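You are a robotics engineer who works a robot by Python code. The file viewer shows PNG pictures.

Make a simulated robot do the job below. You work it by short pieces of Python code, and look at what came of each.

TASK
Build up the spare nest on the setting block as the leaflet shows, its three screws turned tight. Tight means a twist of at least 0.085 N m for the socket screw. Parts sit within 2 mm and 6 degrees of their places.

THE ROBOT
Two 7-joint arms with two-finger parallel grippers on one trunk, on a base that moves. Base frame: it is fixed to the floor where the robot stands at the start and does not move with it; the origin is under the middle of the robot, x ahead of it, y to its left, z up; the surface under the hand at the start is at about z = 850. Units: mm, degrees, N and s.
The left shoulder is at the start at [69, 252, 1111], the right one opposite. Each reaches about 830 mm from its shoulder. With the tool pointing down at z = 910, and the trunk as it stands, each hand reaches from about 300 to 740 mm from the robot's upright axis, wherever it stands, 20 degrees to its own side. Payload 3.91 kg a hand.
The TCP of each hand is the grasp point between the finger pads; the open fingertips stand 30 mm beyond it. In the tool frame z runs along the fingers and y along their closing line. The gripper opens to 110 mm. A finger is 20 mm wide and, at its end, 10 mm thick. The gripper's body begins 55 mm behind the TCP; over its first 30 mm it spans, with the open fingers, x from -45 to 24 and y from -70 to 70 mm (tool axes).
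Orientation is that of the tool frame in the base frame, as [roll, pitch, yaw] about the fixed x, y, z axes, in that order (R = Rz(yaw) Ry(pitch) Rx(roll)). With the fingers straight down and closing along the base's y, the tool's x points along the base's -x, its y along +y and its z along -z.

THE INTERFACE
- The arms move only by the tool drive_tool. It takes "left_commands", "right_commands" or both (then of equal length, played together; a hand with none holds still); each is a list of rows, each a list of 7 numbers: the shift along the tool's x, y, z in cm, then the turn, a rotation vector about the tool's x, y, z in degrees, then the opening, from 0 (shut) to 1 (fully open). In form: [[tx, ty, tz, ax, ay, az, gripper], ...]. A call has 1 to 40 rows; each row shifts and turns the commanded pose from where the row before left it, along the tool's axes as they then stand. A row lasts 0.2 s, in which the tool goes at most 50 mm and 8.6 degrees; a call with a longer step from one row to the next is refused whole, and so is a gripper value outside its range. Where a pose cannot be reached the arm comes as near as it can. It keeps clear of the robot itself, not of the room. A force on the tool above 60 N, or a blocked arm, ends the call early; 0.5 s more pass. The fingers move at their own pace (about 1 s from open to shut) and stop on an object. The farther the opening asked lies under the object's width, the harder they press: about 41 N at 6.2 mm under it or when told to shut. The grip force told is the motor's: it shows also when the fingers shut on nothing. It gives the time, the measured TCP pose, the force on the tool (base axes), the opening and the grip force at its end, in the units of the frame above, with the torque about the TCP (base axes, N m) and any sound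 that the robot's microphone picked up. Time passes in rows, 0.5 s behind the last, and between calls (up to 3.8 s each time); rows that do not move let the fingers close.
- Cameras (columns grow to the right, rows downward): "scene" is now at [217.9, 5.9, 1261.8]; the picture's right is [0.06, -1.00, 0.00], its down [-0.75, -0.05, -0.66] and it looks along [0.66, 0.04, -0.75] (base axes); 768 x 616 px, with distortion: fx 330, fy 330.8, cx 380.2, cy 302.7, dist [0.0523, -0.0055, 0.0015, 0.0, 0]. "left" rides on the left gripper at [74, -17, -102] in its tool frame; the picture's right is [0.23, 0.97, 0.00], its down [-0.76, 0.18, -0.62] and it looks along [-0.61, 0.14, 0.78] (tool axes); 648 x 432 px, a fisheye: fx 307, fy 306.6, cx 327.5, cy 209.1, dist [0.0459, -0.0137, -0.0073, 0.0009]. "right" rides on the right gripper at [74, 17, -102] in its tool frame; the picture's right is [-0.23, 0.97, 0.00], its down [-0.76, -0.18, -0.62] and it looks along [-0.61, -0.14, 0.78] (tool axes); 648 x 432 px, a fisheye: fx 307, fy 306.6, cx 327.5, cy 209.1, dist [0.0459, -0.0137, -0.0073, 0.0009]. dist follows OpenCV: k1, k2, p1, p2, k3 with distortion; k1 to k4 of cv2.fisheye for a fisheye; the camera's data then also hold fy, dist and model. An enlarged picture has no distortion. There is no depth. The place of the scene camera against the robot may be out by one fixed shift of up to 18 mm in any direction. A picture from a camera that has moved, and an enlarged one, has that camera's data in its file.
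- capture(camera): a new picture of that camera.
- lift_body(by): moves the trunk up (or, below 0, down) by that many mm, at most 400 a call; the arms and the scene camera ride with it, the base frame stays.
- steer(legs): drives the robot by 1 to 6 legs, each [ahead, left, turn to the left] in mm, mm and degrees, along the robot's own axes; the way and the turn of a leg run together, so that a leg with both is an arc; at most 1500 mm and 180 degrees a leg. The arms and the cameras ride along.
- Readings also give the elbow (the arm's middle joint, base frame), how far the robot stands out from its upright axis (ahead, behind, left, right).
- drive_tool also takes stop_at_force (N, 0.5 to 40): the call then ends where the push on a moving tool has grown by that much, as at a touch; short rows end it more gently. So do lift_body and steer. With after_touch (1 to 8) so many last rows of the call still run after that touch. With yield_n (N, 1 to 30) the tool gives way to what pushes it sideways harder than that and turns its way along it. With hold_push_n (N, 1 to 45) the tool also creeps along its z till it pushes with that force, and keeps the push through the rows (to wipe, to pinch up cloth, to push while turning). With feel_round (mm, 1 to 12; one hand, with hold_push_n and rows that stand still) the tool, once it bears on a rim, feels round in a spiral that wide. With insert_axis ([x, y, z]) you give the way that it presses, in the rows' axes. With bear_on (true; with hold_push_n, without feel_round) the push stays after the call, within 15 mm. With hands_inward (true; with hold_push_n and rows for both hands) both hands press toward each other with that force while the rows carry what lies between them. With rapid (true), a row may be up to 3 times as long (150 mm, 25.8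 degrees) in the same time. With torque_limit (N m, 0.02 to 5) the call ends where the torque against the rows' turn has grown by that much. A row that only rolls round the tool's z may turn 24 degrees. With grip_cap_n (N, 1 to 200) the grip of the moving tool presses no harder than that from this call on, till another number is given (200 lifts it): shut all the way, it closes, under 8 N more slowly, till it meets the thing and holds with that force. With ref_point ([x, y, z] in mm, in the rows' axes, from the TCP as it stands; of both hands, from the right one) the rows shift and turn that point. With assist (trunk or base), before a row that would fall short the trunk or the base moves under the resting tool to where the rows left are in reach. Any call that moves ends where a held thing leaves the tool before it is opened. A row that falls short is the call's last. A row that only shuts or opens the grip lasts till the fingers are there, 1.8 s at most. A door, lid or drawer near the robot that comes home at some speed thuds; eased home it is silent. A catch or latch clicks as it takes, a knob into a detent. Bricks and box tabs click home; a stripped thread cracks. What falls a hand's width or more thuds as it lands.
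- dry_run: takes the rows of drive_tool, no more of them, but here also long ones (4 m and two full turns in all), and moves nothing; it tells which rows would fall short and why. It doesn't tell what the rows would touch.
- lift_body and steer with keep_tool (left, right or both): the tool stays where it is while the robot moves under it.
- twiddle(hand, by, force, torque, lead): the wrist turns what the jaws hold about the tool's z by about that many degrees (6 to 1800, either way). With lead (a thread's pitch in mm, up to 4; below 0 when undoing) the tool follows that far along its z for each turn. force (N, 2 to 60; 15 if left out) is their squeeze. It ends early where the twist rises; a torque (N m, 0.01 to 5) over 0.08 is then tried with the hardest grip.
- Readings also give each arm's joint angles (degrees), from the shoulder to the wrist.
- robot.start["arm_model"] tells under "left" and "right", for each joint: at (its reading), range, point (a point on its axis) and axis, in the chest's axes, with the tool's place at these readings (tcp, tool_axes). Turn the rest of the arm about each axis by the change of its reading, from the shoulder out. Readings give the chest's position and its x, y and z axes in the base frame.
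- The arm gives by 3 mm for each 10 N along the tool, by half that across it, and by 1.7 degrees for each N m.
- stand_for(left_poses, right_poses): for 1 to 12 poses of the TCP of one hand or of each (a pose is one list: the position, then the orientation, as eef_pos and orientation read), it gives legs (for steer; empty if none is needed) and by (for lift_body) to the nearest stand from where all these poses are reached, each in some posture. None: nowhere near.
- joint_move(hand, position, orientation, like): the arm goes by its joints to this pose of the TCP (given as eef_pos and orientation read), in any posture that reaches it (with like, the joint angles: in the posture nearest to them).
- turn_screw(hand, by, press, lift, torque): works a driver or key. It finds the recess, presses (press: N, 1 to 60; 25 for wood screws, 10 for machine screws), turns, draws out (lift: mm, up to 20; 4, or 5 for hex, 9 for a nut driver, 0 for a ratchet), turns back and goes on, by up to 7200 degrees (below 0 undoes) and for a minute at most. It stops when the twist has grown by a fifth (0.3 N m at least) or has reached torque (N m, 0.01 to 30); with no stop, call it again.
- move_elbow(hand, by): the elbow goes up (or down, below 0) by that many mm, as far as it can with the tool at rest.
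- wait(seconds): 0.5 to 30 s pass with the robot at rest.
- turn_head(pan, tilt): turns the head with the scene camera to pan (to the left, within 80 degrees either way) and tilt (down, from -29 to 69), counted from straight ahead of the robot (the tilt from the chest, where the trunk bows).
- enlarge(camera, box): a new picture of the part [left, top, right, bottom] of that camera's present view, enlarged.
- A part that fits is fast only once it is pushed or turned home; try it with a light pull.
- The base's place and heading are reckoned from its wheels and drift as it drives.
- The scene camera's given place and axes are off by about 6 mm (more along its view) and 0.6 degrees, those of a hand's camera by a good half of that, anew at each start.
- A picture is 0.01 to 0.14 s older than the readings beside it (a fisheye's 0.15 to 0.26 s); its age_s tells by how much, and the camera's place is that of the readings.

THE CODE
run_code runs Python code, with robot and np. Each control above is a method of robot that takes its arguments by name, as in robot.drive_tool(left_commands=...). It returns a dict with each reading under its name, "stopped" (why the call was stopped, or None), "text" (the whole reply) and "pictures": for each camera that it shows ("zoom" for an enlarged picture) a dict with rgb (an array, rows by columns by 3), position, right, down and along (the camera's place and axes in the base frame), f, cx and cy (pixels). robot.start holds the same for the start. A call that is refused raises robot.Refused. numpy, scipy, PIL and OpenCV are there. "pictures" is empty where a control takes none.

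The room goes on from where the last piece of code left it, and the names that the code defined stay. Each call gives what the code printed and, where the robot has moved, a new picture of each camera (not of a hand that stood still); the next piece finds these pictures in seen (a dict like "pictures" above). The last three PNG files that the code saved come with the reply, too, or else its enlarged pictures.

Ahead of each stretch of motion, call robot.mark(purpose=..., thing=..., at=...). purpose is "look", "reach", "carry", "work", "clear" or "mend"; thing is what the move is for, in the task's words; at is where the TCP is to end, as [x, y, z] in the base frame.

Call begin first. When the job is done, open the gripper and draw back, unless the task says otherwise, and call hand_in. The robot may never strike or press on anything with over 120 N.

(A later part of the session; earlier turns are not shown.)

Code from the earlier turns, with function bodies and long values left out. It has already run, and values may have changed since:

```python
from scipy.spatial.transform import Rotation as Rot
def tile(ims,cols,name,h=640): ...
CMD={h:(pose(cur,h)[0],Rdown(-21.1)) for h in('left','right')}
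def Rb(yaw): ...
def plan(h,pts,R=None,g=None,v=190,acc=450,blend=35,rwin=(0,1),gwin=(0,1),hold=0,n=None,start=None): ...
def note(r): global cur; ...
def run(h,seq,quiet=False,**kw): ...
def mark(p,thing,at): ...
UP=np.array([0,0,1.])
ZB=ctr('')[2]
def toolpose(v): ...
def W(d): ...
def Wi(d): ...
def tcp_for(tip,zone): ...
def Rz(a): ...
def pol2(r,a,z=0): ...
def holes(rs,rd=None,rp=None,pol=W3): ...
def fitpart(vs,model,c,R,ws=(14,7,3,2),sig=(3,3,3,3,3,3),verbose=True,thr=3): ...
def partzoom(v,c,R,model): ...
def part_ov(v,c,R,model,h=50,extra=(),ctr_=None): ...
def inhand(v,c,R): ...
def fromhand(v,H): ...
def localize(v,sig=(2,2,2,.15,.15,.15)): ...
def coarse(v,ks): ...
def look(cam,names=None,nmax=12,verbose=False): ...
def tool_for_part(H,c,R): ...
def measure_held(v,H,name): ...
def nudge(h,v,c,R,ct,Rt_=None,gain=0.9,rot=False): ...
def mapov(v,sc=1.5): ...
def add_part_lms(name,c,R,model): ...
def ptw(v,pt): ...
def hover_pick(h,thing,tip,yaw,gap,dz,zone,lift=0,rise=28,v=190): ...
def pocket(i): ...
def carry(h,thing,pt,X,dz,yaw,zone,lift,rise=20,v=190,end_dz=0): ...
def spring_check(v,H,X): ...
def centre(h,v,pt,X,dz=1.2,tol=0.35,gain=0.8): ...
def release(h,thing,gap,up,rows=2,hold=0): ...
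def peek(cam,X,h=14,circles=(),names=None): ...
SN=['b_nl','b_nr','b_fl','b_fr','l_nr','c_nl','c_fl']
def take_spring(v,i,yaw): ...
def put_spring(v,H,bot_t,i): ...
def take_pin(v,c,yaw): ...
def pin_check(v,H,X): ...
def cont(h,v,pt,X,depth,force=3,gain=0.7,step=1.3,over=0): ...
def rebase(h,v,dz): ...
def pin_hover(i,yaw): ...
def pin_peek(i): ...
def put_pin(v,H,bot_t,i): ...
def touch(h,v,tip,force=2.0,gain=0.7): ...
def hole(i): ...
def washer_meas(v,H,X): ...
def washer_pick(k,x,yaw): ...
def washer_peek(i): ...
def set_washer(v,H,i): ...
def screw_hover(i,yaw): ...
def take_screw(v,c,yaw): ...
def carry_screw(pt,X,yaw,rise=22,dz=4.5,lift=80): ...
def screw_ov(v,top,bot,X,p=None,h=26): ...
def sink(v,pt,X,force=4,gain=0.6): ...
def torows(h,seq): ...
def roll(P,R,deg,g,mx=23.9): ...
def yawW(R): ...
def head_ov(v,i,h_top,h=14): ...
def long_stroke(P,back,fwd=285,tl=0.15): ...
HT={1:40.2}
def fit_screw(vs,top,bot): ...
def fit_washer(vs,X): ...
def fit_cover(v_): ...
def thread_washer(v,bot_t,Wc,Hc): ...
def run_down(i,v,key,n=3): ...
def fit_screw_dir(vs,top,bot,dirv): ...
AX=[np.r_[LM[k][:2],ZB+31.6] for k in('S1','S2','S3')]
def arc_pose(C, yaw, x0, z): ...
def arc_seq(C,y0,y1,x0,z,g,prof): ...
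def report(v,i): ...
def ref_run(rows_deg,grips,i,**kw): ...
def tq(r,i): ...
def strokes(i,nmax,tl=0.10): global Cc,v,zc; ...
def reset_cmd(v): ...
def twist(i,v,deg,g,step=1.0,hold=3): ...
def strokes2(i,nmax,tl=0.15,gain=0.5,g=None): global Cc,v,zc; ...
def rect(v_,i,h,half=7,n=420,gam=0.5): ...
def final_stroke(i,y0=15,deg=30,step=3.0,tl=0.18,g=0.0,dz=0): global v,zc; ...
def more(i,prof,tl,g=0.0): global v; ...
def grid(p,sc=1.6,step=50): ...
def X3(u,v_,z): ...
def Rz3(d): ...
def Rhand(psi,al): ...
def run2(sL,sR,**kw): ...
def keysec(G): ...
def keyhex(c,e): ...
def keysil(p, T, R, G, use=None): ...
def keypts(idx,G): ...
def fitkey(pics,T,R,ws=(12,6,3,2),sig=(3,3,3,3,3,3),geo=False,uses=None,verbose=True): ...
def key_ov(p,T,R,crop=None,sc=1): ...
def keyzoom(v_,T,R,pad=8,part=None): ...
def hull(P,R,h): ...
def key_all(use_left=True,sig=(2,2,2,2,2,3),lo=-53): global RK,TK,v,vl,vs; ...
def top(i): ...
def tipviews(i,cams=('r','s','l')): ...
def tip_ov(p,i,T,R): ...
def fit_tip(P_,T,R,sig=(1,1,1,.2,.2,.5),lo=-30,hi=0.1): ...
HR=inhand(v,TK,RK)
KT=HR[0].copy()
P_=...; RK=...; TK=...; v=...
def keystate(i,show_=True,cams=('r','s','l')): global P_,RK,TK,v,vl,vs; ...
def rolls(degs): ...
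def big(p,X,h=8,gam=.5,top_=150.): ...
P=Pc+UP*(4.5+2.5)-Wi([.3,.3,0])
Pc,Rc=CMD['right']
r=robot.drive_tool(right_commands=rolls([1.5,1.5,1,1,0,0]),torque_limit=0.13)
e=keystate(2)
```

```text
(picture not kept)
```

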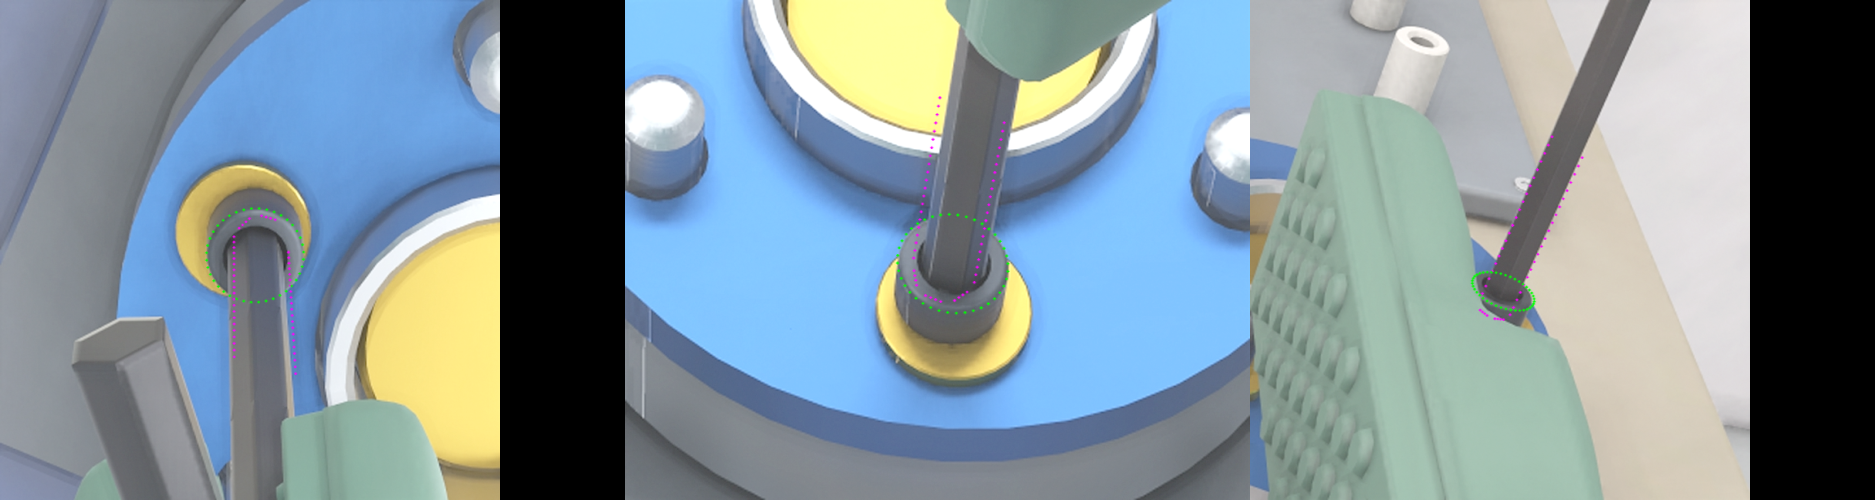

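```python
def key_to(i,yaw,up=10.5):
    global v
    reset_cmd(v);Pc,Rc=CMD['right'];R=Rb(yaw)
    P=top(i)+UP*5.0-R@KT
    mark('carry','hex key',P)
    R1=Rc@Rz(-1.5)
    seq=[(Pc+UP*0.8,R1,0.0),(Pc+UP*3.5,R1,0.0)]
    seq+=plan('right',[Pc+UP*(up+4),np.r_[P[:2],max(P[2]+3,Pc[2]+up+4)],P],R,g=0.0,v=90,acc=300,blend=7,hold=2,rwin=(.25,.9),start=seq[-1][:2])
    r=run('right',seq,quiet=True)
    return keystate(i)
def refit_key(i):
    global HR,KT,TK,RK,P_
    T,R=fromhand(v,HR);Pk=tipviews(i)+[keyzoom(v,T,R,part=[[12,0,-92],[36,0,-92],[36,0,-88]])]
    TK,RK=fitkey(Pk,T,R,sig=(1,1,1,1,1,2),uses=[lambda c,nm:-30<c[2]]*3+[lambda c,nm:c[0]>16],ws=(8,4,2))
    HR=inhand(v,TK,RK);KT=HR[0].copy();print('   in hand',KT,np.degrees(Rot.from_matrix(HR[1]).as_rotvec()),'tip-top',W(TK-top(i)))
    tile([tip_ov(p,i,TK,RK) for p in Pk[:3]]+[key_ov(Pk[3],TK,RK)],4,'t.png',390)
print(HT)
e=key_to(1,-35);refit_key(1)
```

```text
{1: 40.2, 0: np.float64(40.30262800434162), 2: 37.45}
   yaw -35.1 tip-top [-0.1  -0.26  5.41] tilt [ 0.05 -0.36] F [0.4, 0.4, 0.0] T [-0.02, 0.0, 0.02] q7 -64 []
   key tip [ 14.98 -26.74 923.94] t [ 0. -0. -1.] b [-0.83  0.56 -0.  ] inl 0.54 x [-0.35 -0.19  0.18  0.2  -0.   -1.12] 
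   in hand [ 0.1  -0.21 87.81] [ 0.2  -0.29 -1.09] tip-top [-0.02 -0.76  5.22]
at 489 s; pictures: scene, right, a.png, t.png
```

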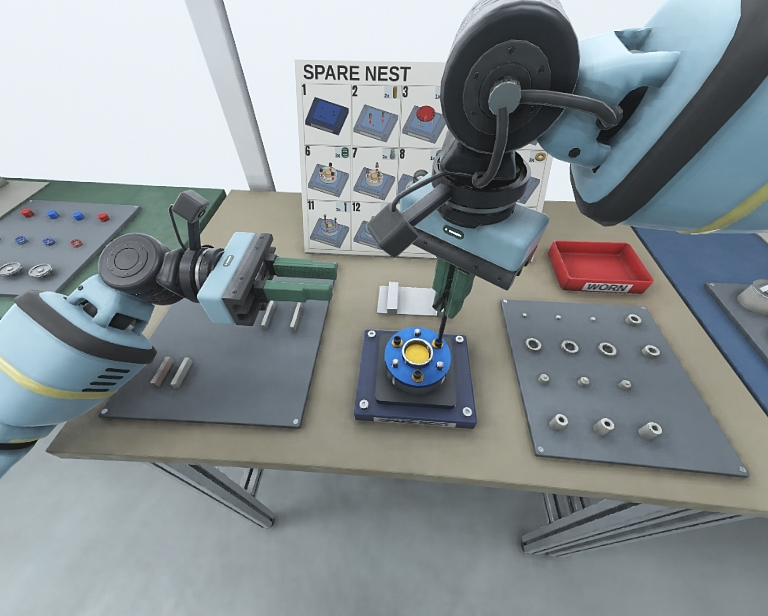

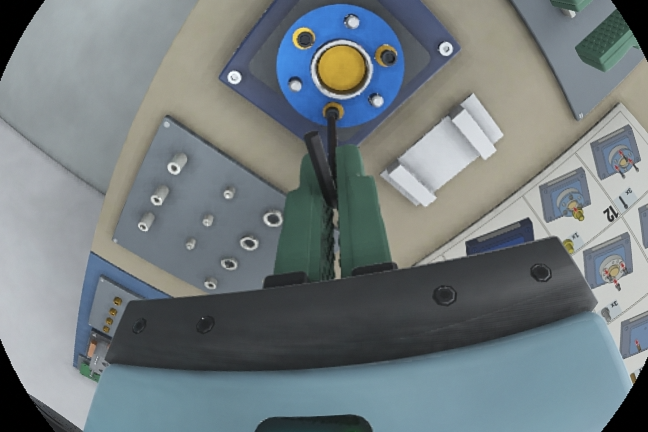

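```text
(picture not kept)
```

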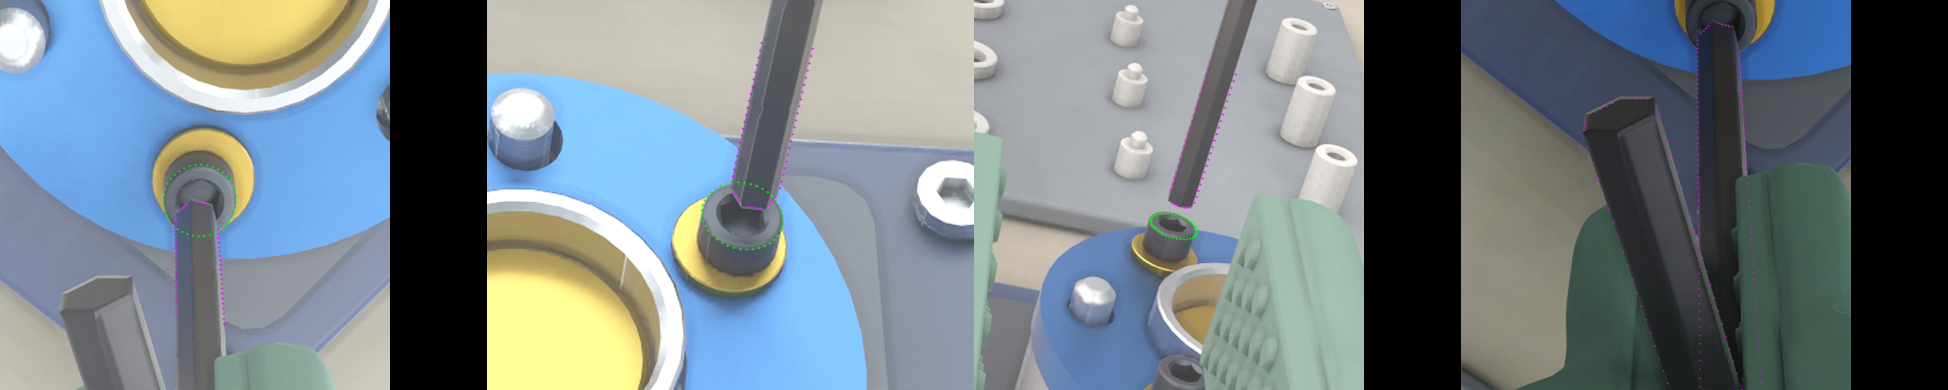

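```python
mark('work','second socket screw',np.r_[AX[1][:2],ZB+37.5-3.4+87.8])
r=robot.turn_screw(hand='right',by=1400,press=10,lift=5,torque=0.25);note(r)
print(r['t'],r['stopped'],{k:r[k] for k in r if k not in('pictures','text') and not k.startswith(('left','right','chest','trunk','robot','stands','head'))});print(r['text'][-300:])
e=keystate(1)
```

```text
543.4 None {'stopped': None, 't': 543.4, 'turned': 504.0}
runk travel left (down, up): [-374.0, 141.0]
robot x, y, heading: [180.9, 259.9, -21.1]
stands out: [553.0, 299.0, 518.0, 413.0]
chest position: [229.7, 244.7, 1122.4]
chest axes: [[0.8181, -0.3153, -0.4809], [0.3596, 0.9331, 0.0], [0.4488, -0.1729, 0.8768]]
head pan, tilt: [3.6, 48.6]
turned: 504.0
   yaw 128.3 tip-top [-0.05 -0.29  3.19] tilt [0.44 0.06] F [0.4, 0.0, -0.1] T [-0.04, -0.01, -0.01] q7 132 []
at 544 s; pictures: scene, right, a.png, t.png
```

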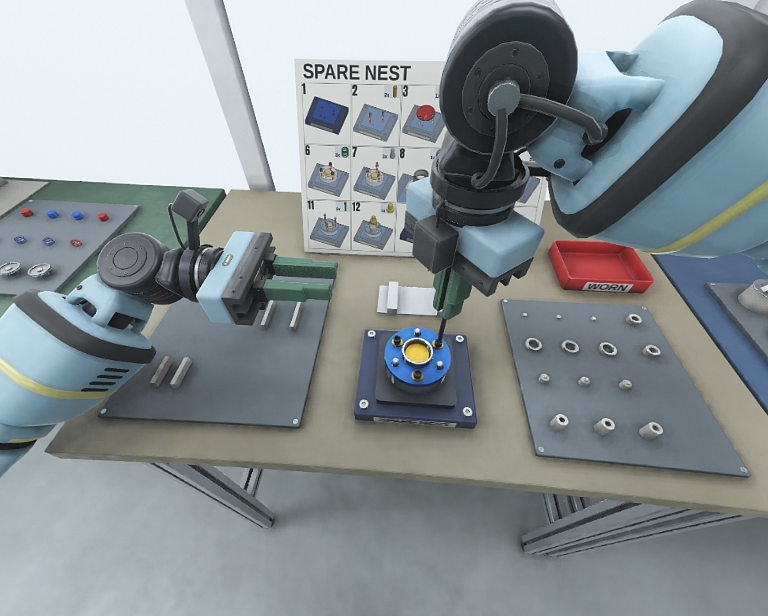

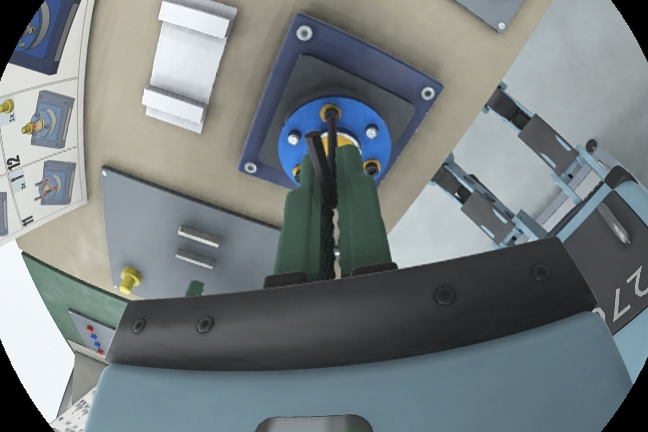

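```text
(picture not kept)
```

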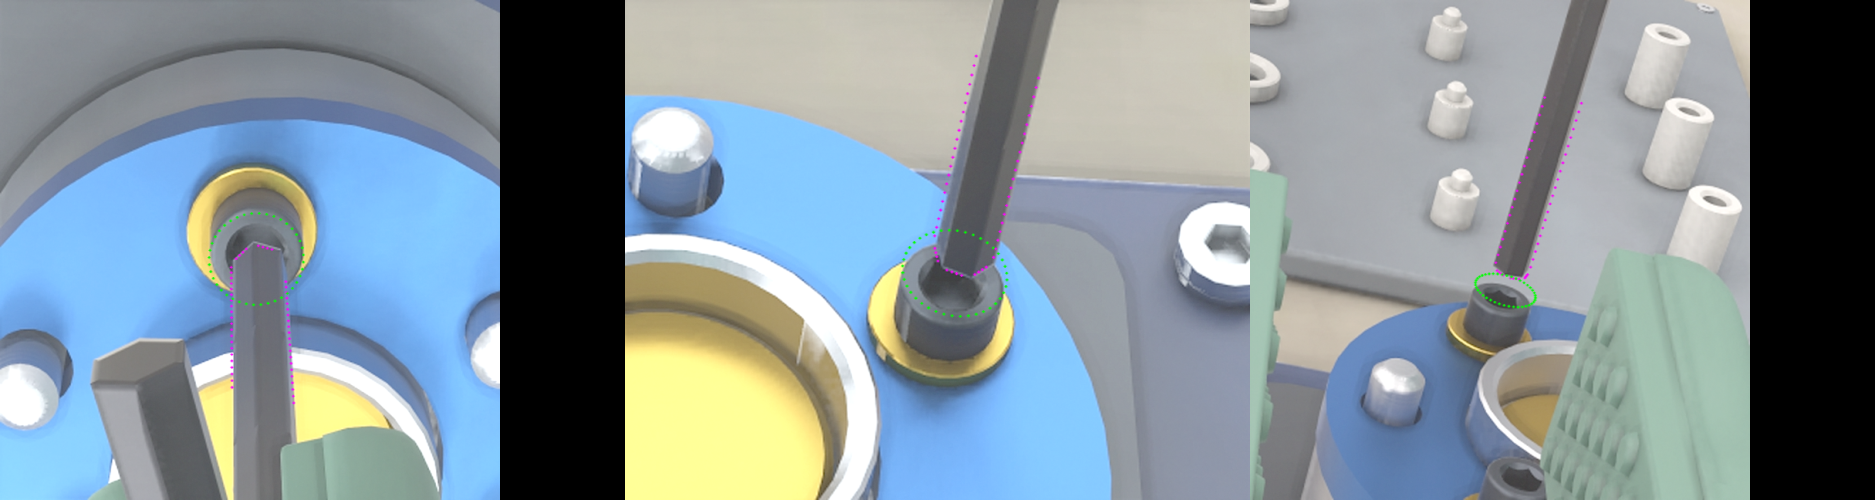

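```python
HT[1]-=504/360
def ts(i,by=1100):
    r=robot.turn_screw(hand='right',by=by,press=10,lift=5,torque=0.25);note(r)
    print(r['t'],r['stopped'],{k:r[k] for k in r if k not in('pictures','text') and not k.startswith(('left','right','chest','trunk','robot','stands','head'))});print(r['text'].split('head pan')[-1])
    HT[i]=max(HT[i]-r.get('turned',0)/360,37.45)
    return r,keystate(i)
r,e=ts(1)
```

```text
563.6 the twist has grown {'stopped': 'the twist has grown', 't': 563.6, 'turned': 298.0}
, tilt: [3.6, 48.6]
turned: 298.0
stopped: the twist has grown
r221 corr [ 0.97  3.43 -2.2  -0.11 -0.04 -1.34] [('scr1_h', 0.19), ('c_nl', 0.82), ('scr2_h', 1.1), ('scr3_h', 2.42)] WEAK FIX
   yaw -45.8 tip-top [-2.86  0.72 -4.99] tilt [-0.39 -0.39] F [0.4, 0.1, 0.8] T [0.06, 0.04, 0.0] q7 -54 []
at 564 s; pictures: scene, right, left, a.png, t.png
```

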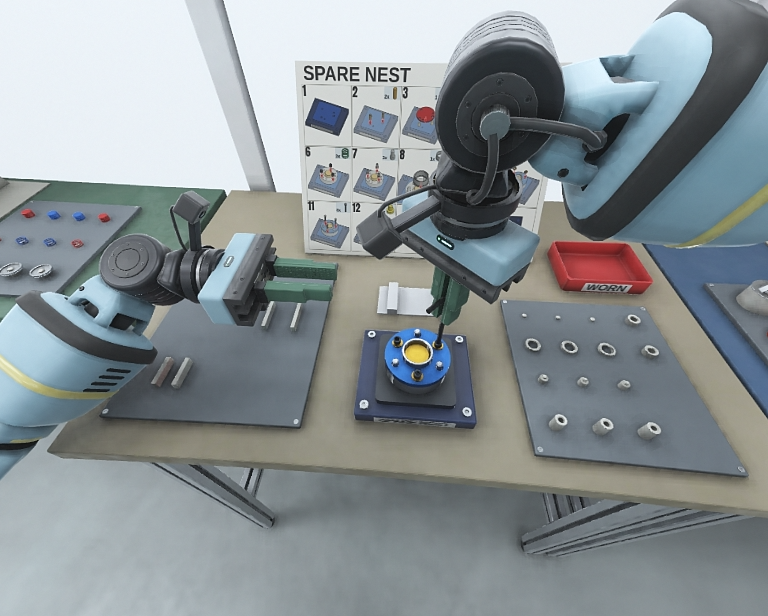

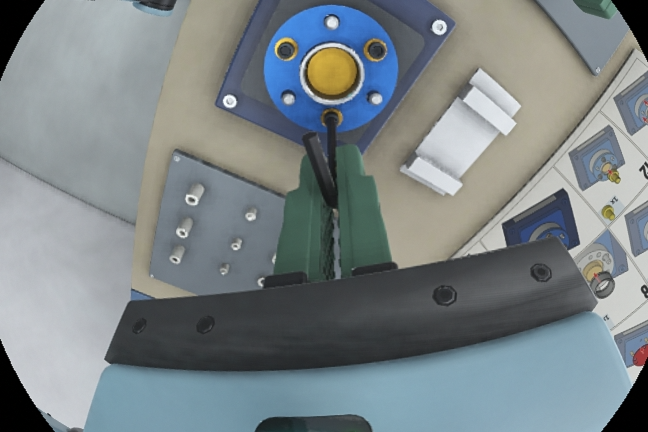

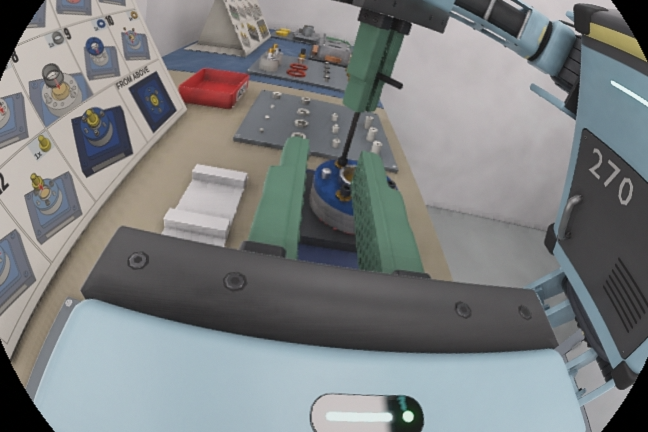

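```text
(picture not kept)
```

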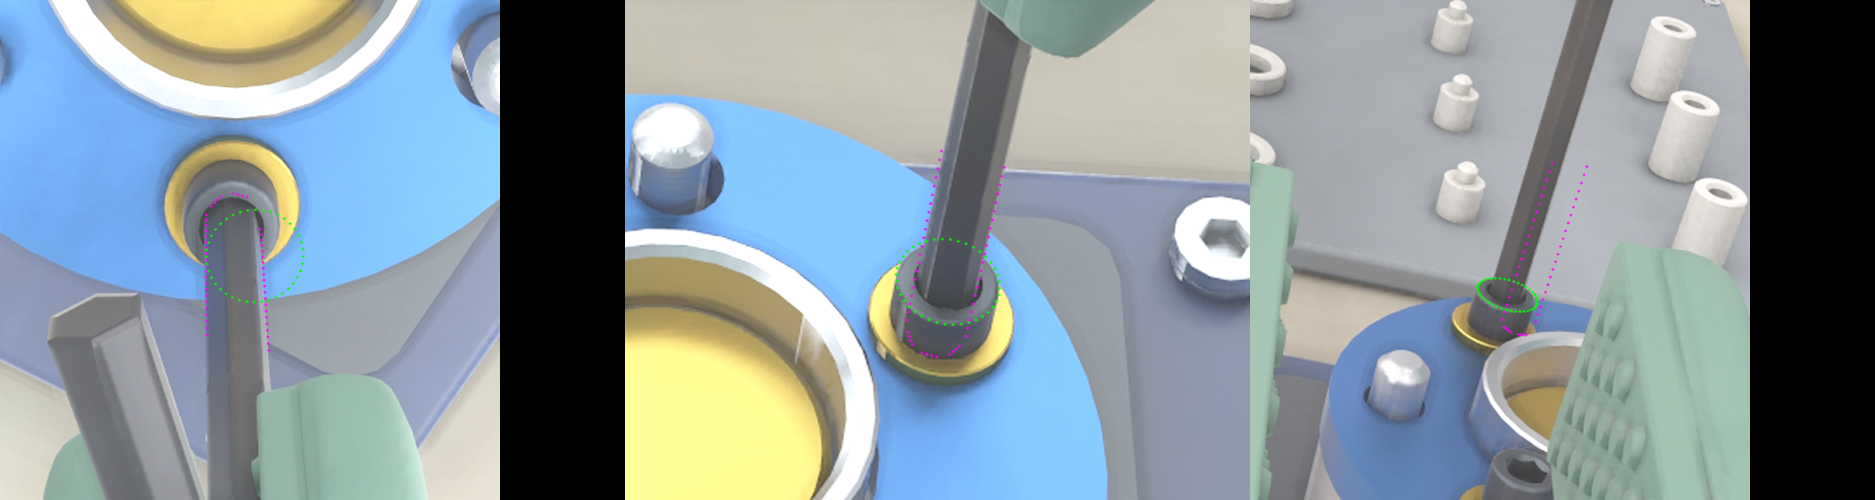

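```python
HT[1]=37.45
v=look('right',['b_nl','b_nr','b_fl','c_nl','scr1_h','scr2_h','scr3_h'],verbose=True);TK,RK=fromhand(v,HR);print(W(TK-top(1)),yawW(toolpose(v)[1]))
r=robot.drive_tool(right_commands=rolls([1.5,1.5,1,1,1,1,0,0]),torque_limit=0.2);note(r);print(r['stopped'],r['right_ft_torque'],r.get('right_mean force'),r['right_finger_gap'],r['right_finger_force'])
v=look('right',['b_nl','b_nr','b_fl','c_nl','scr1_h','scr2_h','scr3_h'],verbose=True);TK,RK=fromhand(v,HR);print(W(TK-top(1)),yawW(toolpose(v)[1]))
vs=look('scene',SN);vl=look('left');P_=tipviews(1);tile([tip_ov(p,1,TK,RK) for p in P_],3,'t.png',500)
```

```text
r224 corr [ 0.97  3.44 -2.19 -0.12 -0.04 -1.34] [('scr1_h', 0.19), ('c_nl', 0.82), ('scr2_h', 1.1), ('scr3_h', 2.4)] WEAK FIX
[-2.86  0.73 -4.46] -45.79079882388589
None [-0.08, 0.08, 0.01] [-0.54, -1.55, 2.64] 4.2 41.0
r225 corr [ 2.12  1.26 -0.12 -0.    0.13  0.03] [('b_fl', 0.02), ('b_nr', 0.03), ('scr1_h', 0.01), ('c_nl', 0.03), ('scr2_h', 0.02), ('scr3_h', 0.02)] 
[ 0.39 -0.32 -3.3 ] -51.67233953029378
at 565 s; pictures: scene, right, left, a.png, t.png
```

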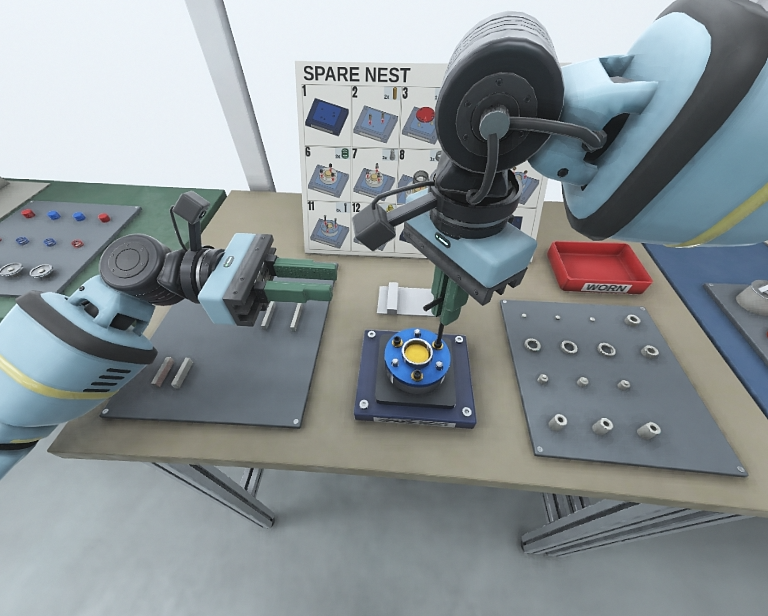

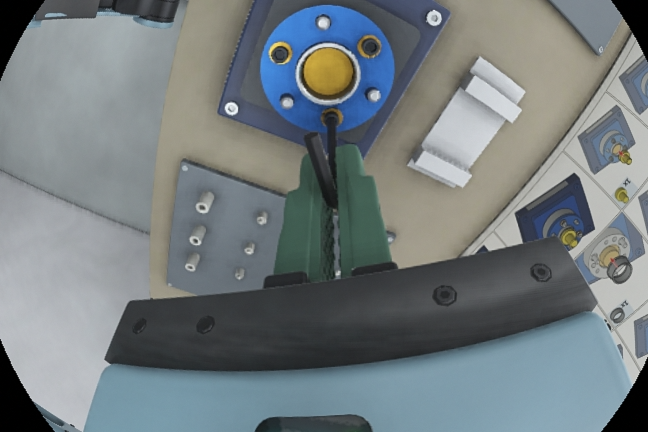

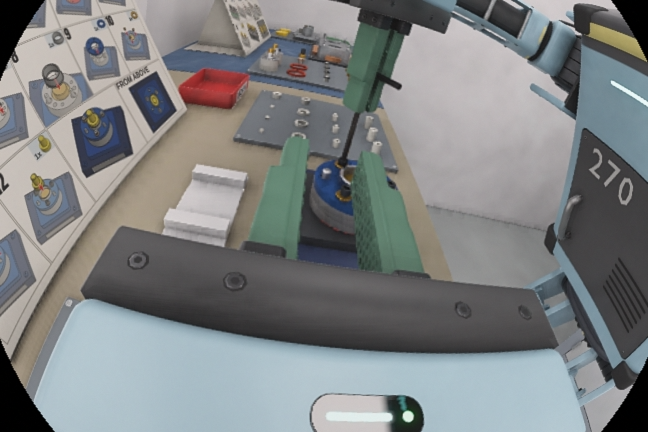

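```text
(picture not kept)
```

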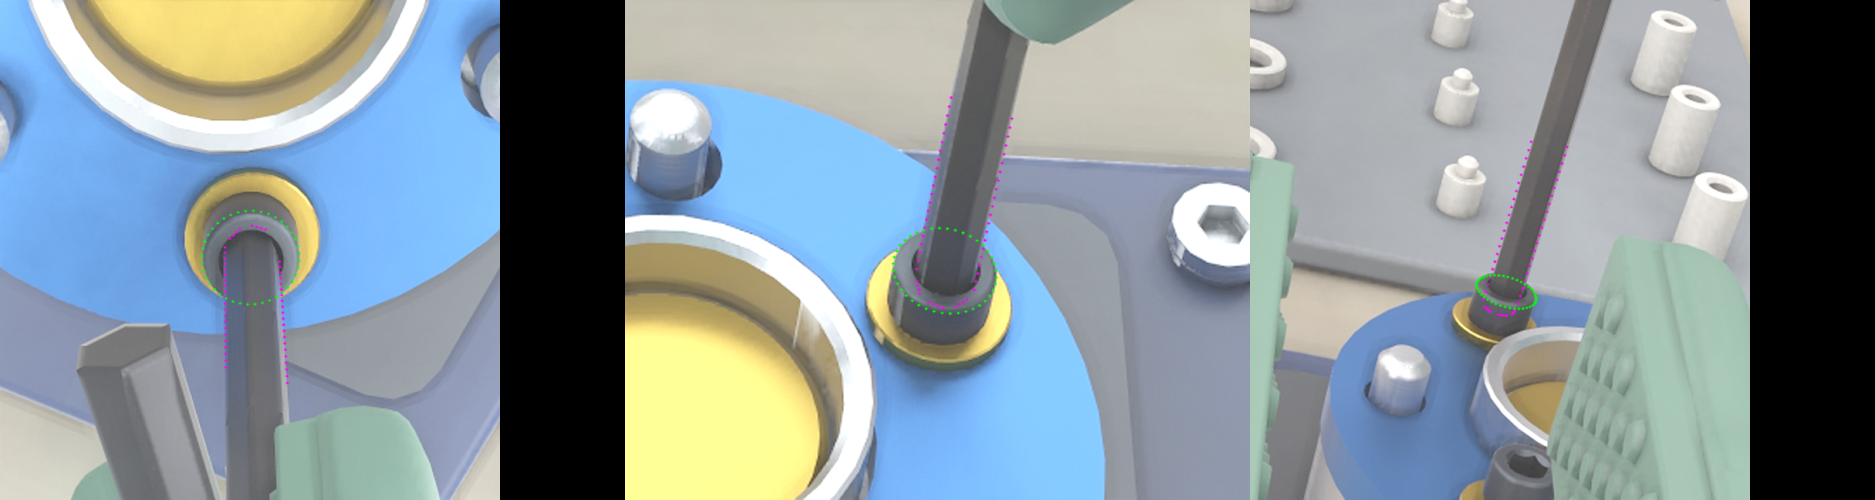

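```python
NM=['b_nl','b_nr','b_fl','b_fr','c_nl','scr1_h','scr2_h','scr3_h','l_nr','rg1','rg2']
def lean(i,degs,tl=0.2):
    global v,vs,vl,TK,RK,P_
    r=robot.drive_tool(right_commands=rolls(degs),torque_limit=tl);note(r);print(r['stopped'],'T',r['right_ft_torque'],'F',r['right_contact_force'],r['right_finger_gap'],r['right_finger_force'],[r[x] for x in r if 'sound' in x])
    v=look('right',NM);TK,RK=fromhand(v,HR);print(W(TK-top(i)),'yaw',yawW(toolpose(v)[1]),'q7',r['right_joint angles'][6])
    vs=look('scene',SN);vl=look('left');P_=tipviews(i);tile([tip_ov(p,i,TK,RK) for p in P_],3,'t.png',500)
    return r
r=lean(1,[2]*20+[0])
```

```text
stopped in row 3 (right hand): the torque grew by the amount asked; the commanded pose is now the measured one T [-0.08, -0.04, 0.08] F [-0.6, -1.3, -0.4] 4.2 41.0 []
[ 0.49 -0.04 -3.36] yaw -54.31548857246668 q7 -44.8
at 566 s; pictures: scene, a.png, t.png
```

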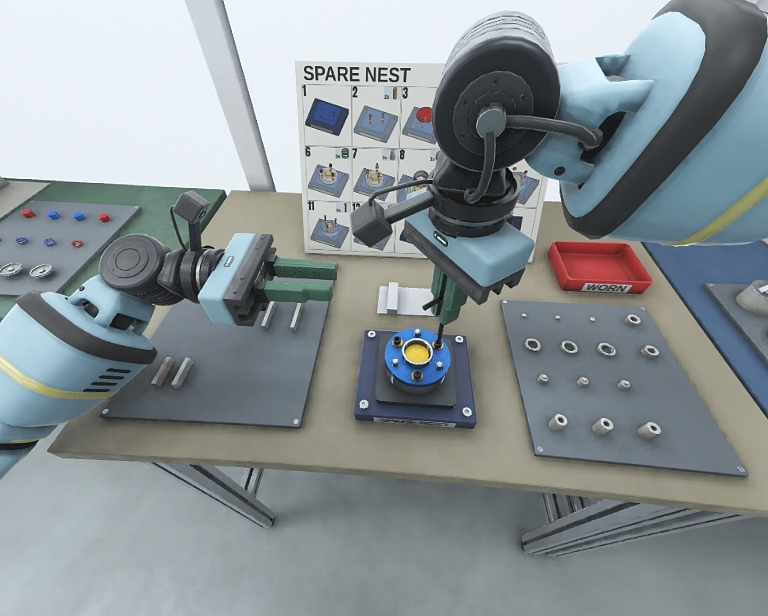

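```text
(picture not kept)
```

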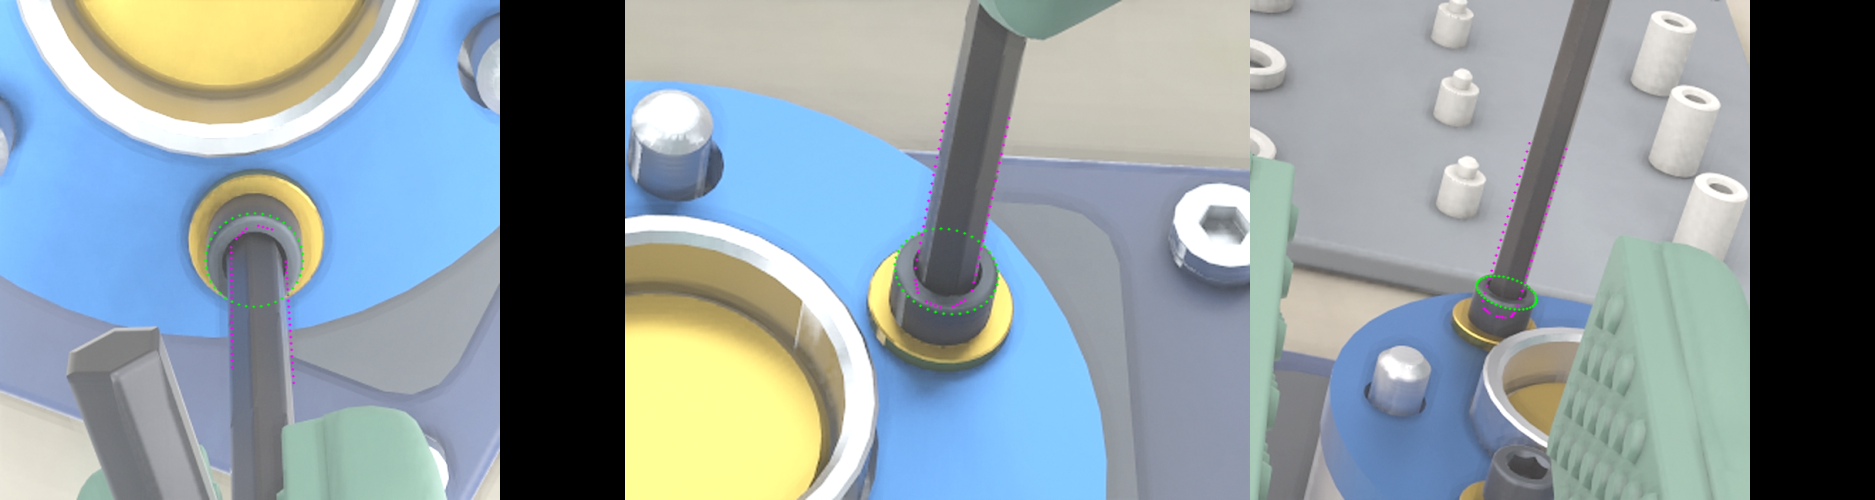

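```python
e=key_to(0,-40);refit_key(0)
```

```text
yaw -39.8 tip-top [-0.14  0.74  5.22] tilt [-0.07 -0.31] F [0.0, -0.1, -0.7] T [-0.02, -0.01, -0.02] q7 -57 []
   key tip [ 15.28  26.21 923.83] t [ 0.01 -0.01 -1.  ] b [-0.78  0.62 -0.01] inl 0.46 x [-0.38 -0.02  0.21  0.13 -0.31 -0.34] 
   in hand [-0.56 -0.34 88.02] [ 0.33 -0.6  -1.43] tip-top [0.28 0.23 5.01]
at 568 s; pictures: scene, right, a.png, t.png
```

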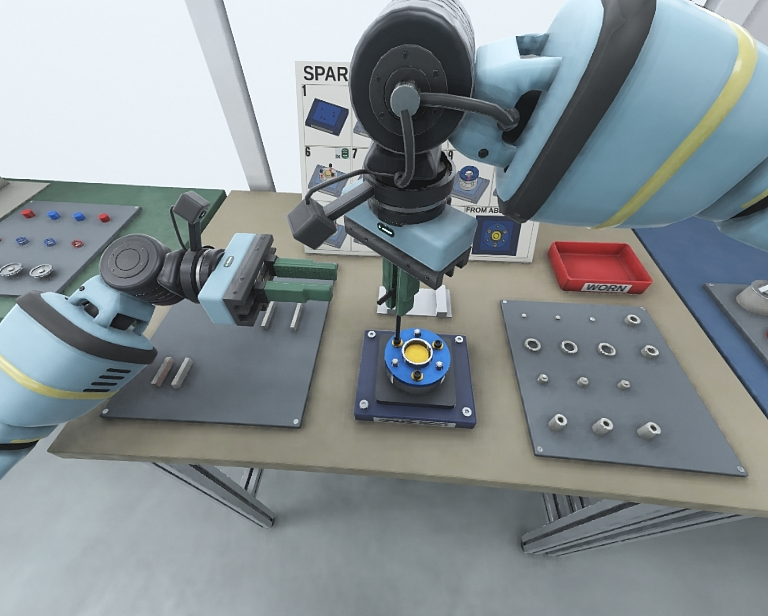

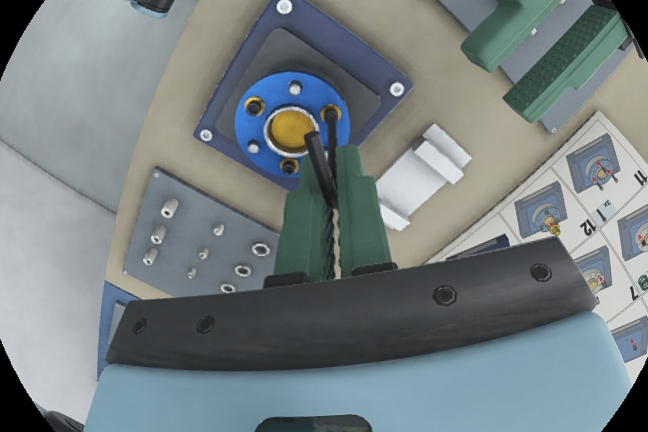

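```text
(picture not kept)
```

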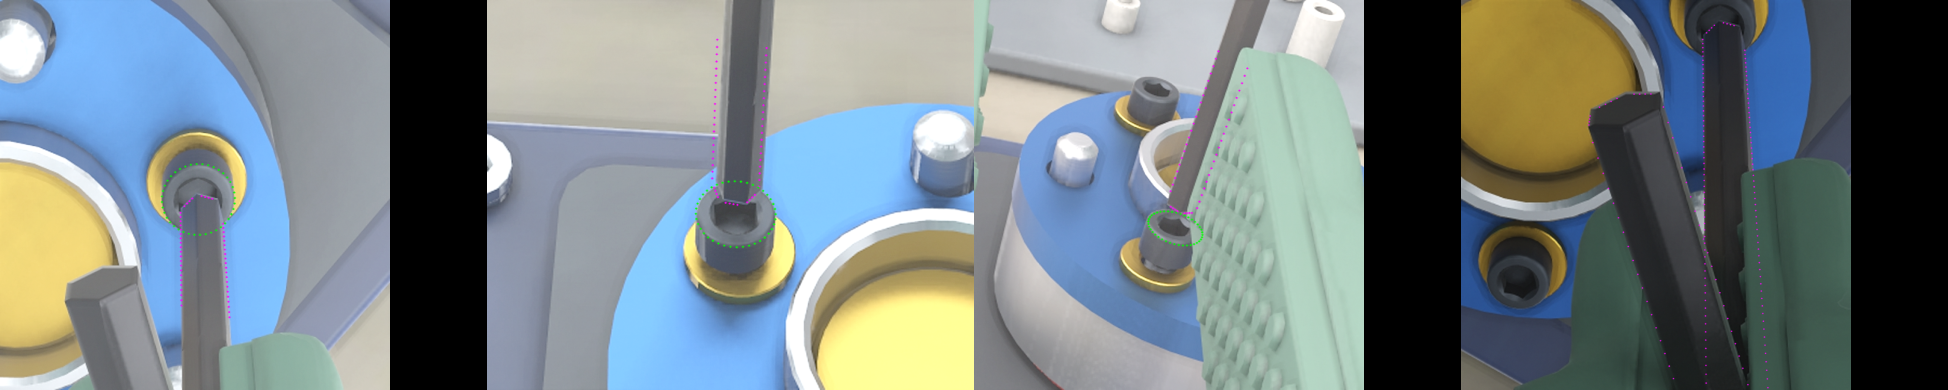

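```python
mark('work','first socket screw',np.r_[AX[0][:2],ZB+37.5-3.4+87.8])
r,e=ts(0,1400)
```

```text
629.5 None {'stopped': None, 't': 629.5, 'turned': 826.0}
, tilt: [3.6, 48.6]
turned: 826.0
   yaw 137.6 tip-top [ 0.12 -0.24  3.88] tilt [ 0.46 -0.1 ] F [0.4, 0.1, 0.3] T [0.01, 0.03, -0.04] q7 125 []
at 630 s; pictures: scene, right, a.png, t.png
```

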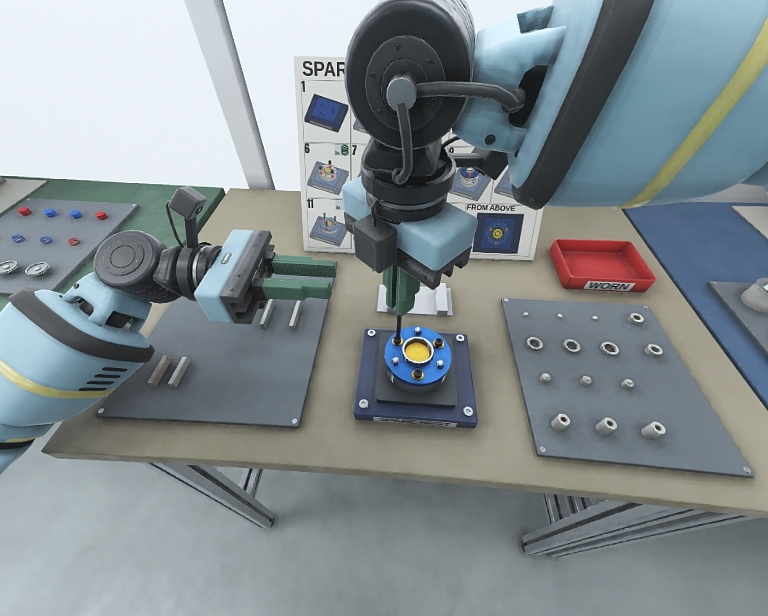

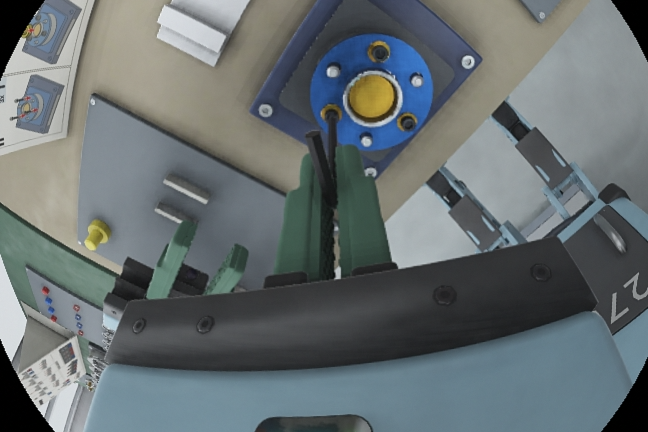

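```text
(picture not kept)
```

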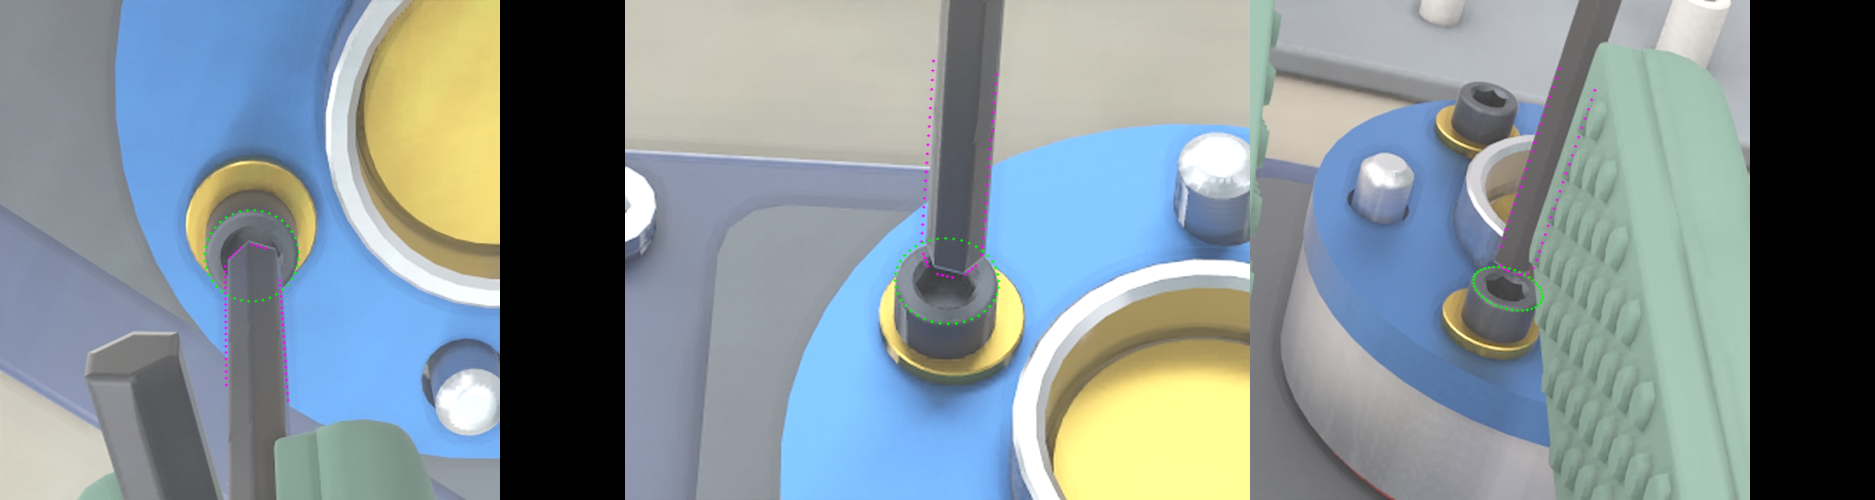

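```python
r,e=ts(0,700)
```

```text
639.2 the twist has grown {'stopped': 'the twist has grown', 't': 639.2, 'turned': 80.0}
, tilt: [3.6, 48.6]
turned: 80.0
stopped: the twist has grown
   yaw -61.6 tip-top [ 0.21 -0.24 -3.93] tilt [-0.35  0.02] F [-0.7, -0.7, -0.7] T [0.01, 0.01, -0.03] q7 -35 []
at 639 s; pictures: scene, right, left, a.png, t.png
```

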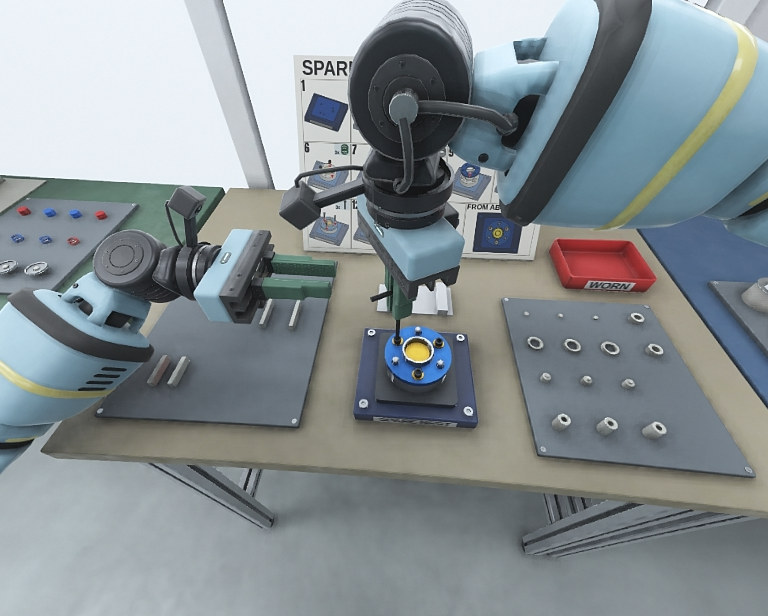

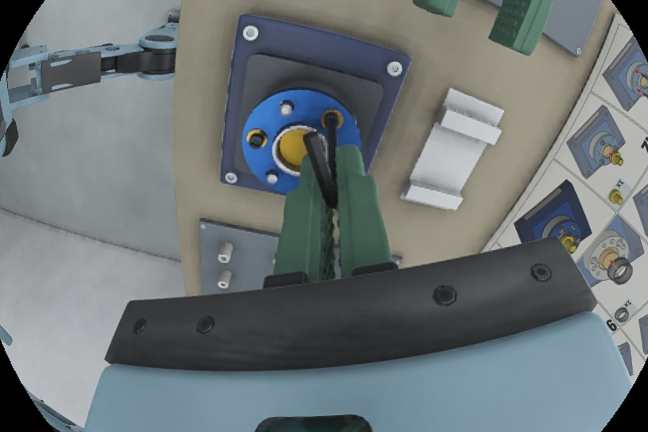

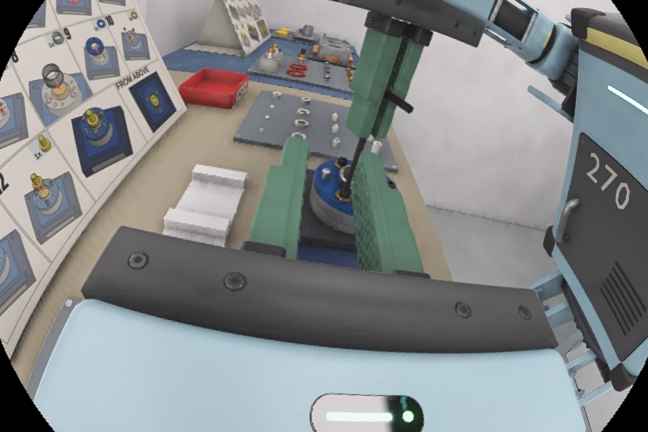

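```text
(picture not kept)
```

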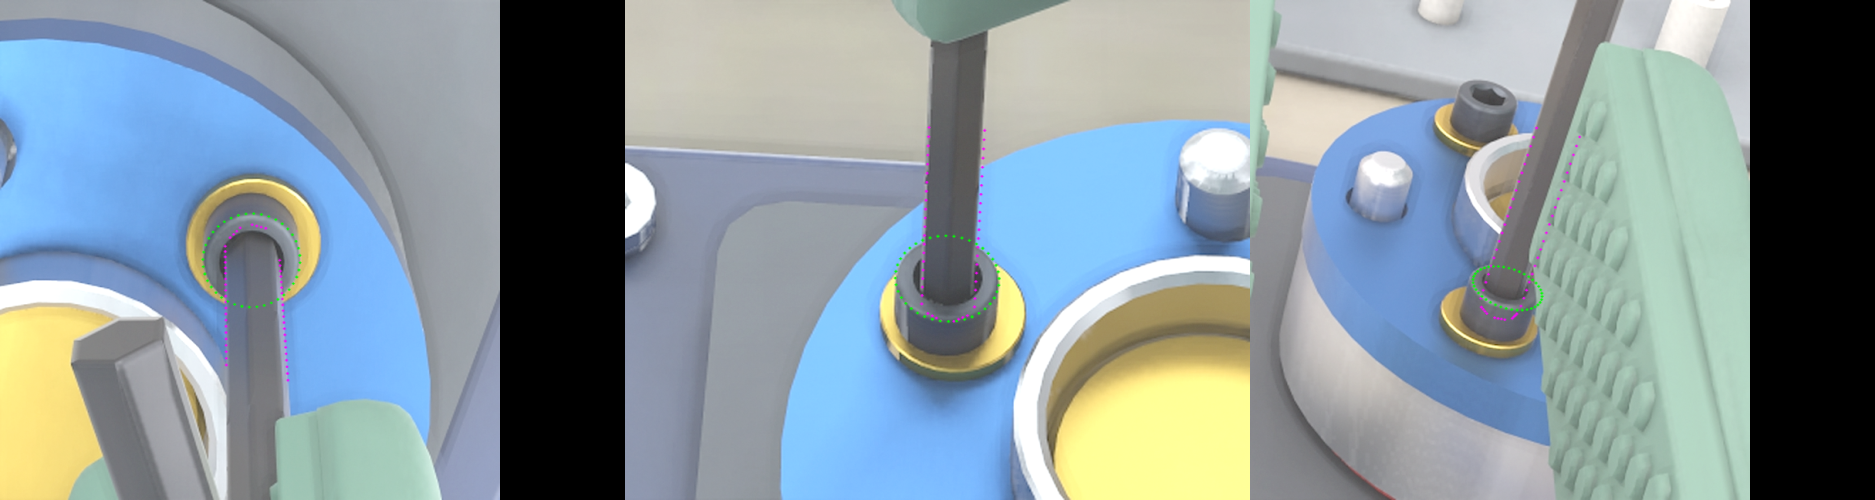

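```python
HT[0]=37.45
r=lean(0,[2]*20+[0])
```

```text
stopped in row 6 (right hand): the torque grew by the amount asked; the commanded pose is now the measured one T [-0.02, -0.05, 0.09] F [-0.4, -0.4, -0.6] 4.6 40.8 []
[ 0.2  -0.24 -3.7 ] yaw -68.68380581775926 q7 -27.8
at 641 s; pictures: scene, right, a.png, t.png
```

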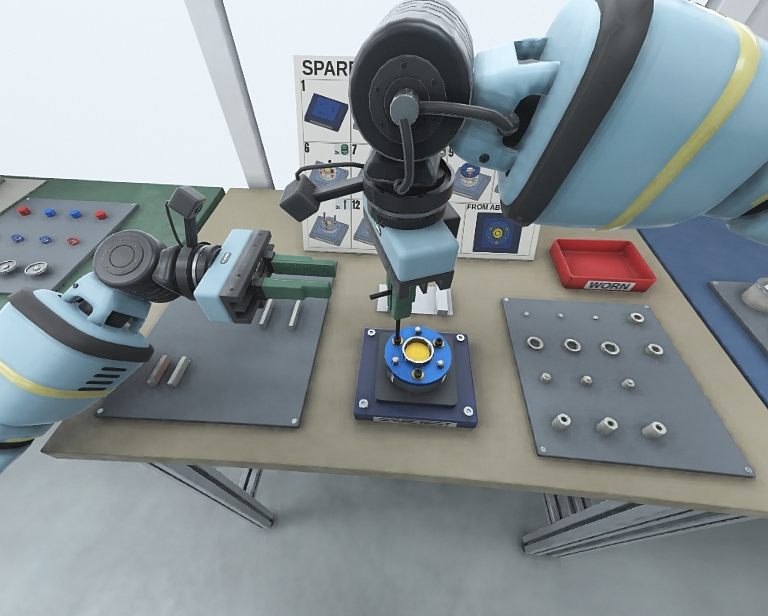

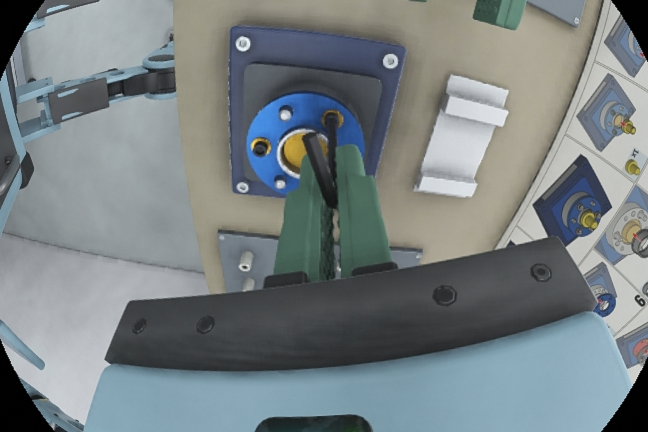

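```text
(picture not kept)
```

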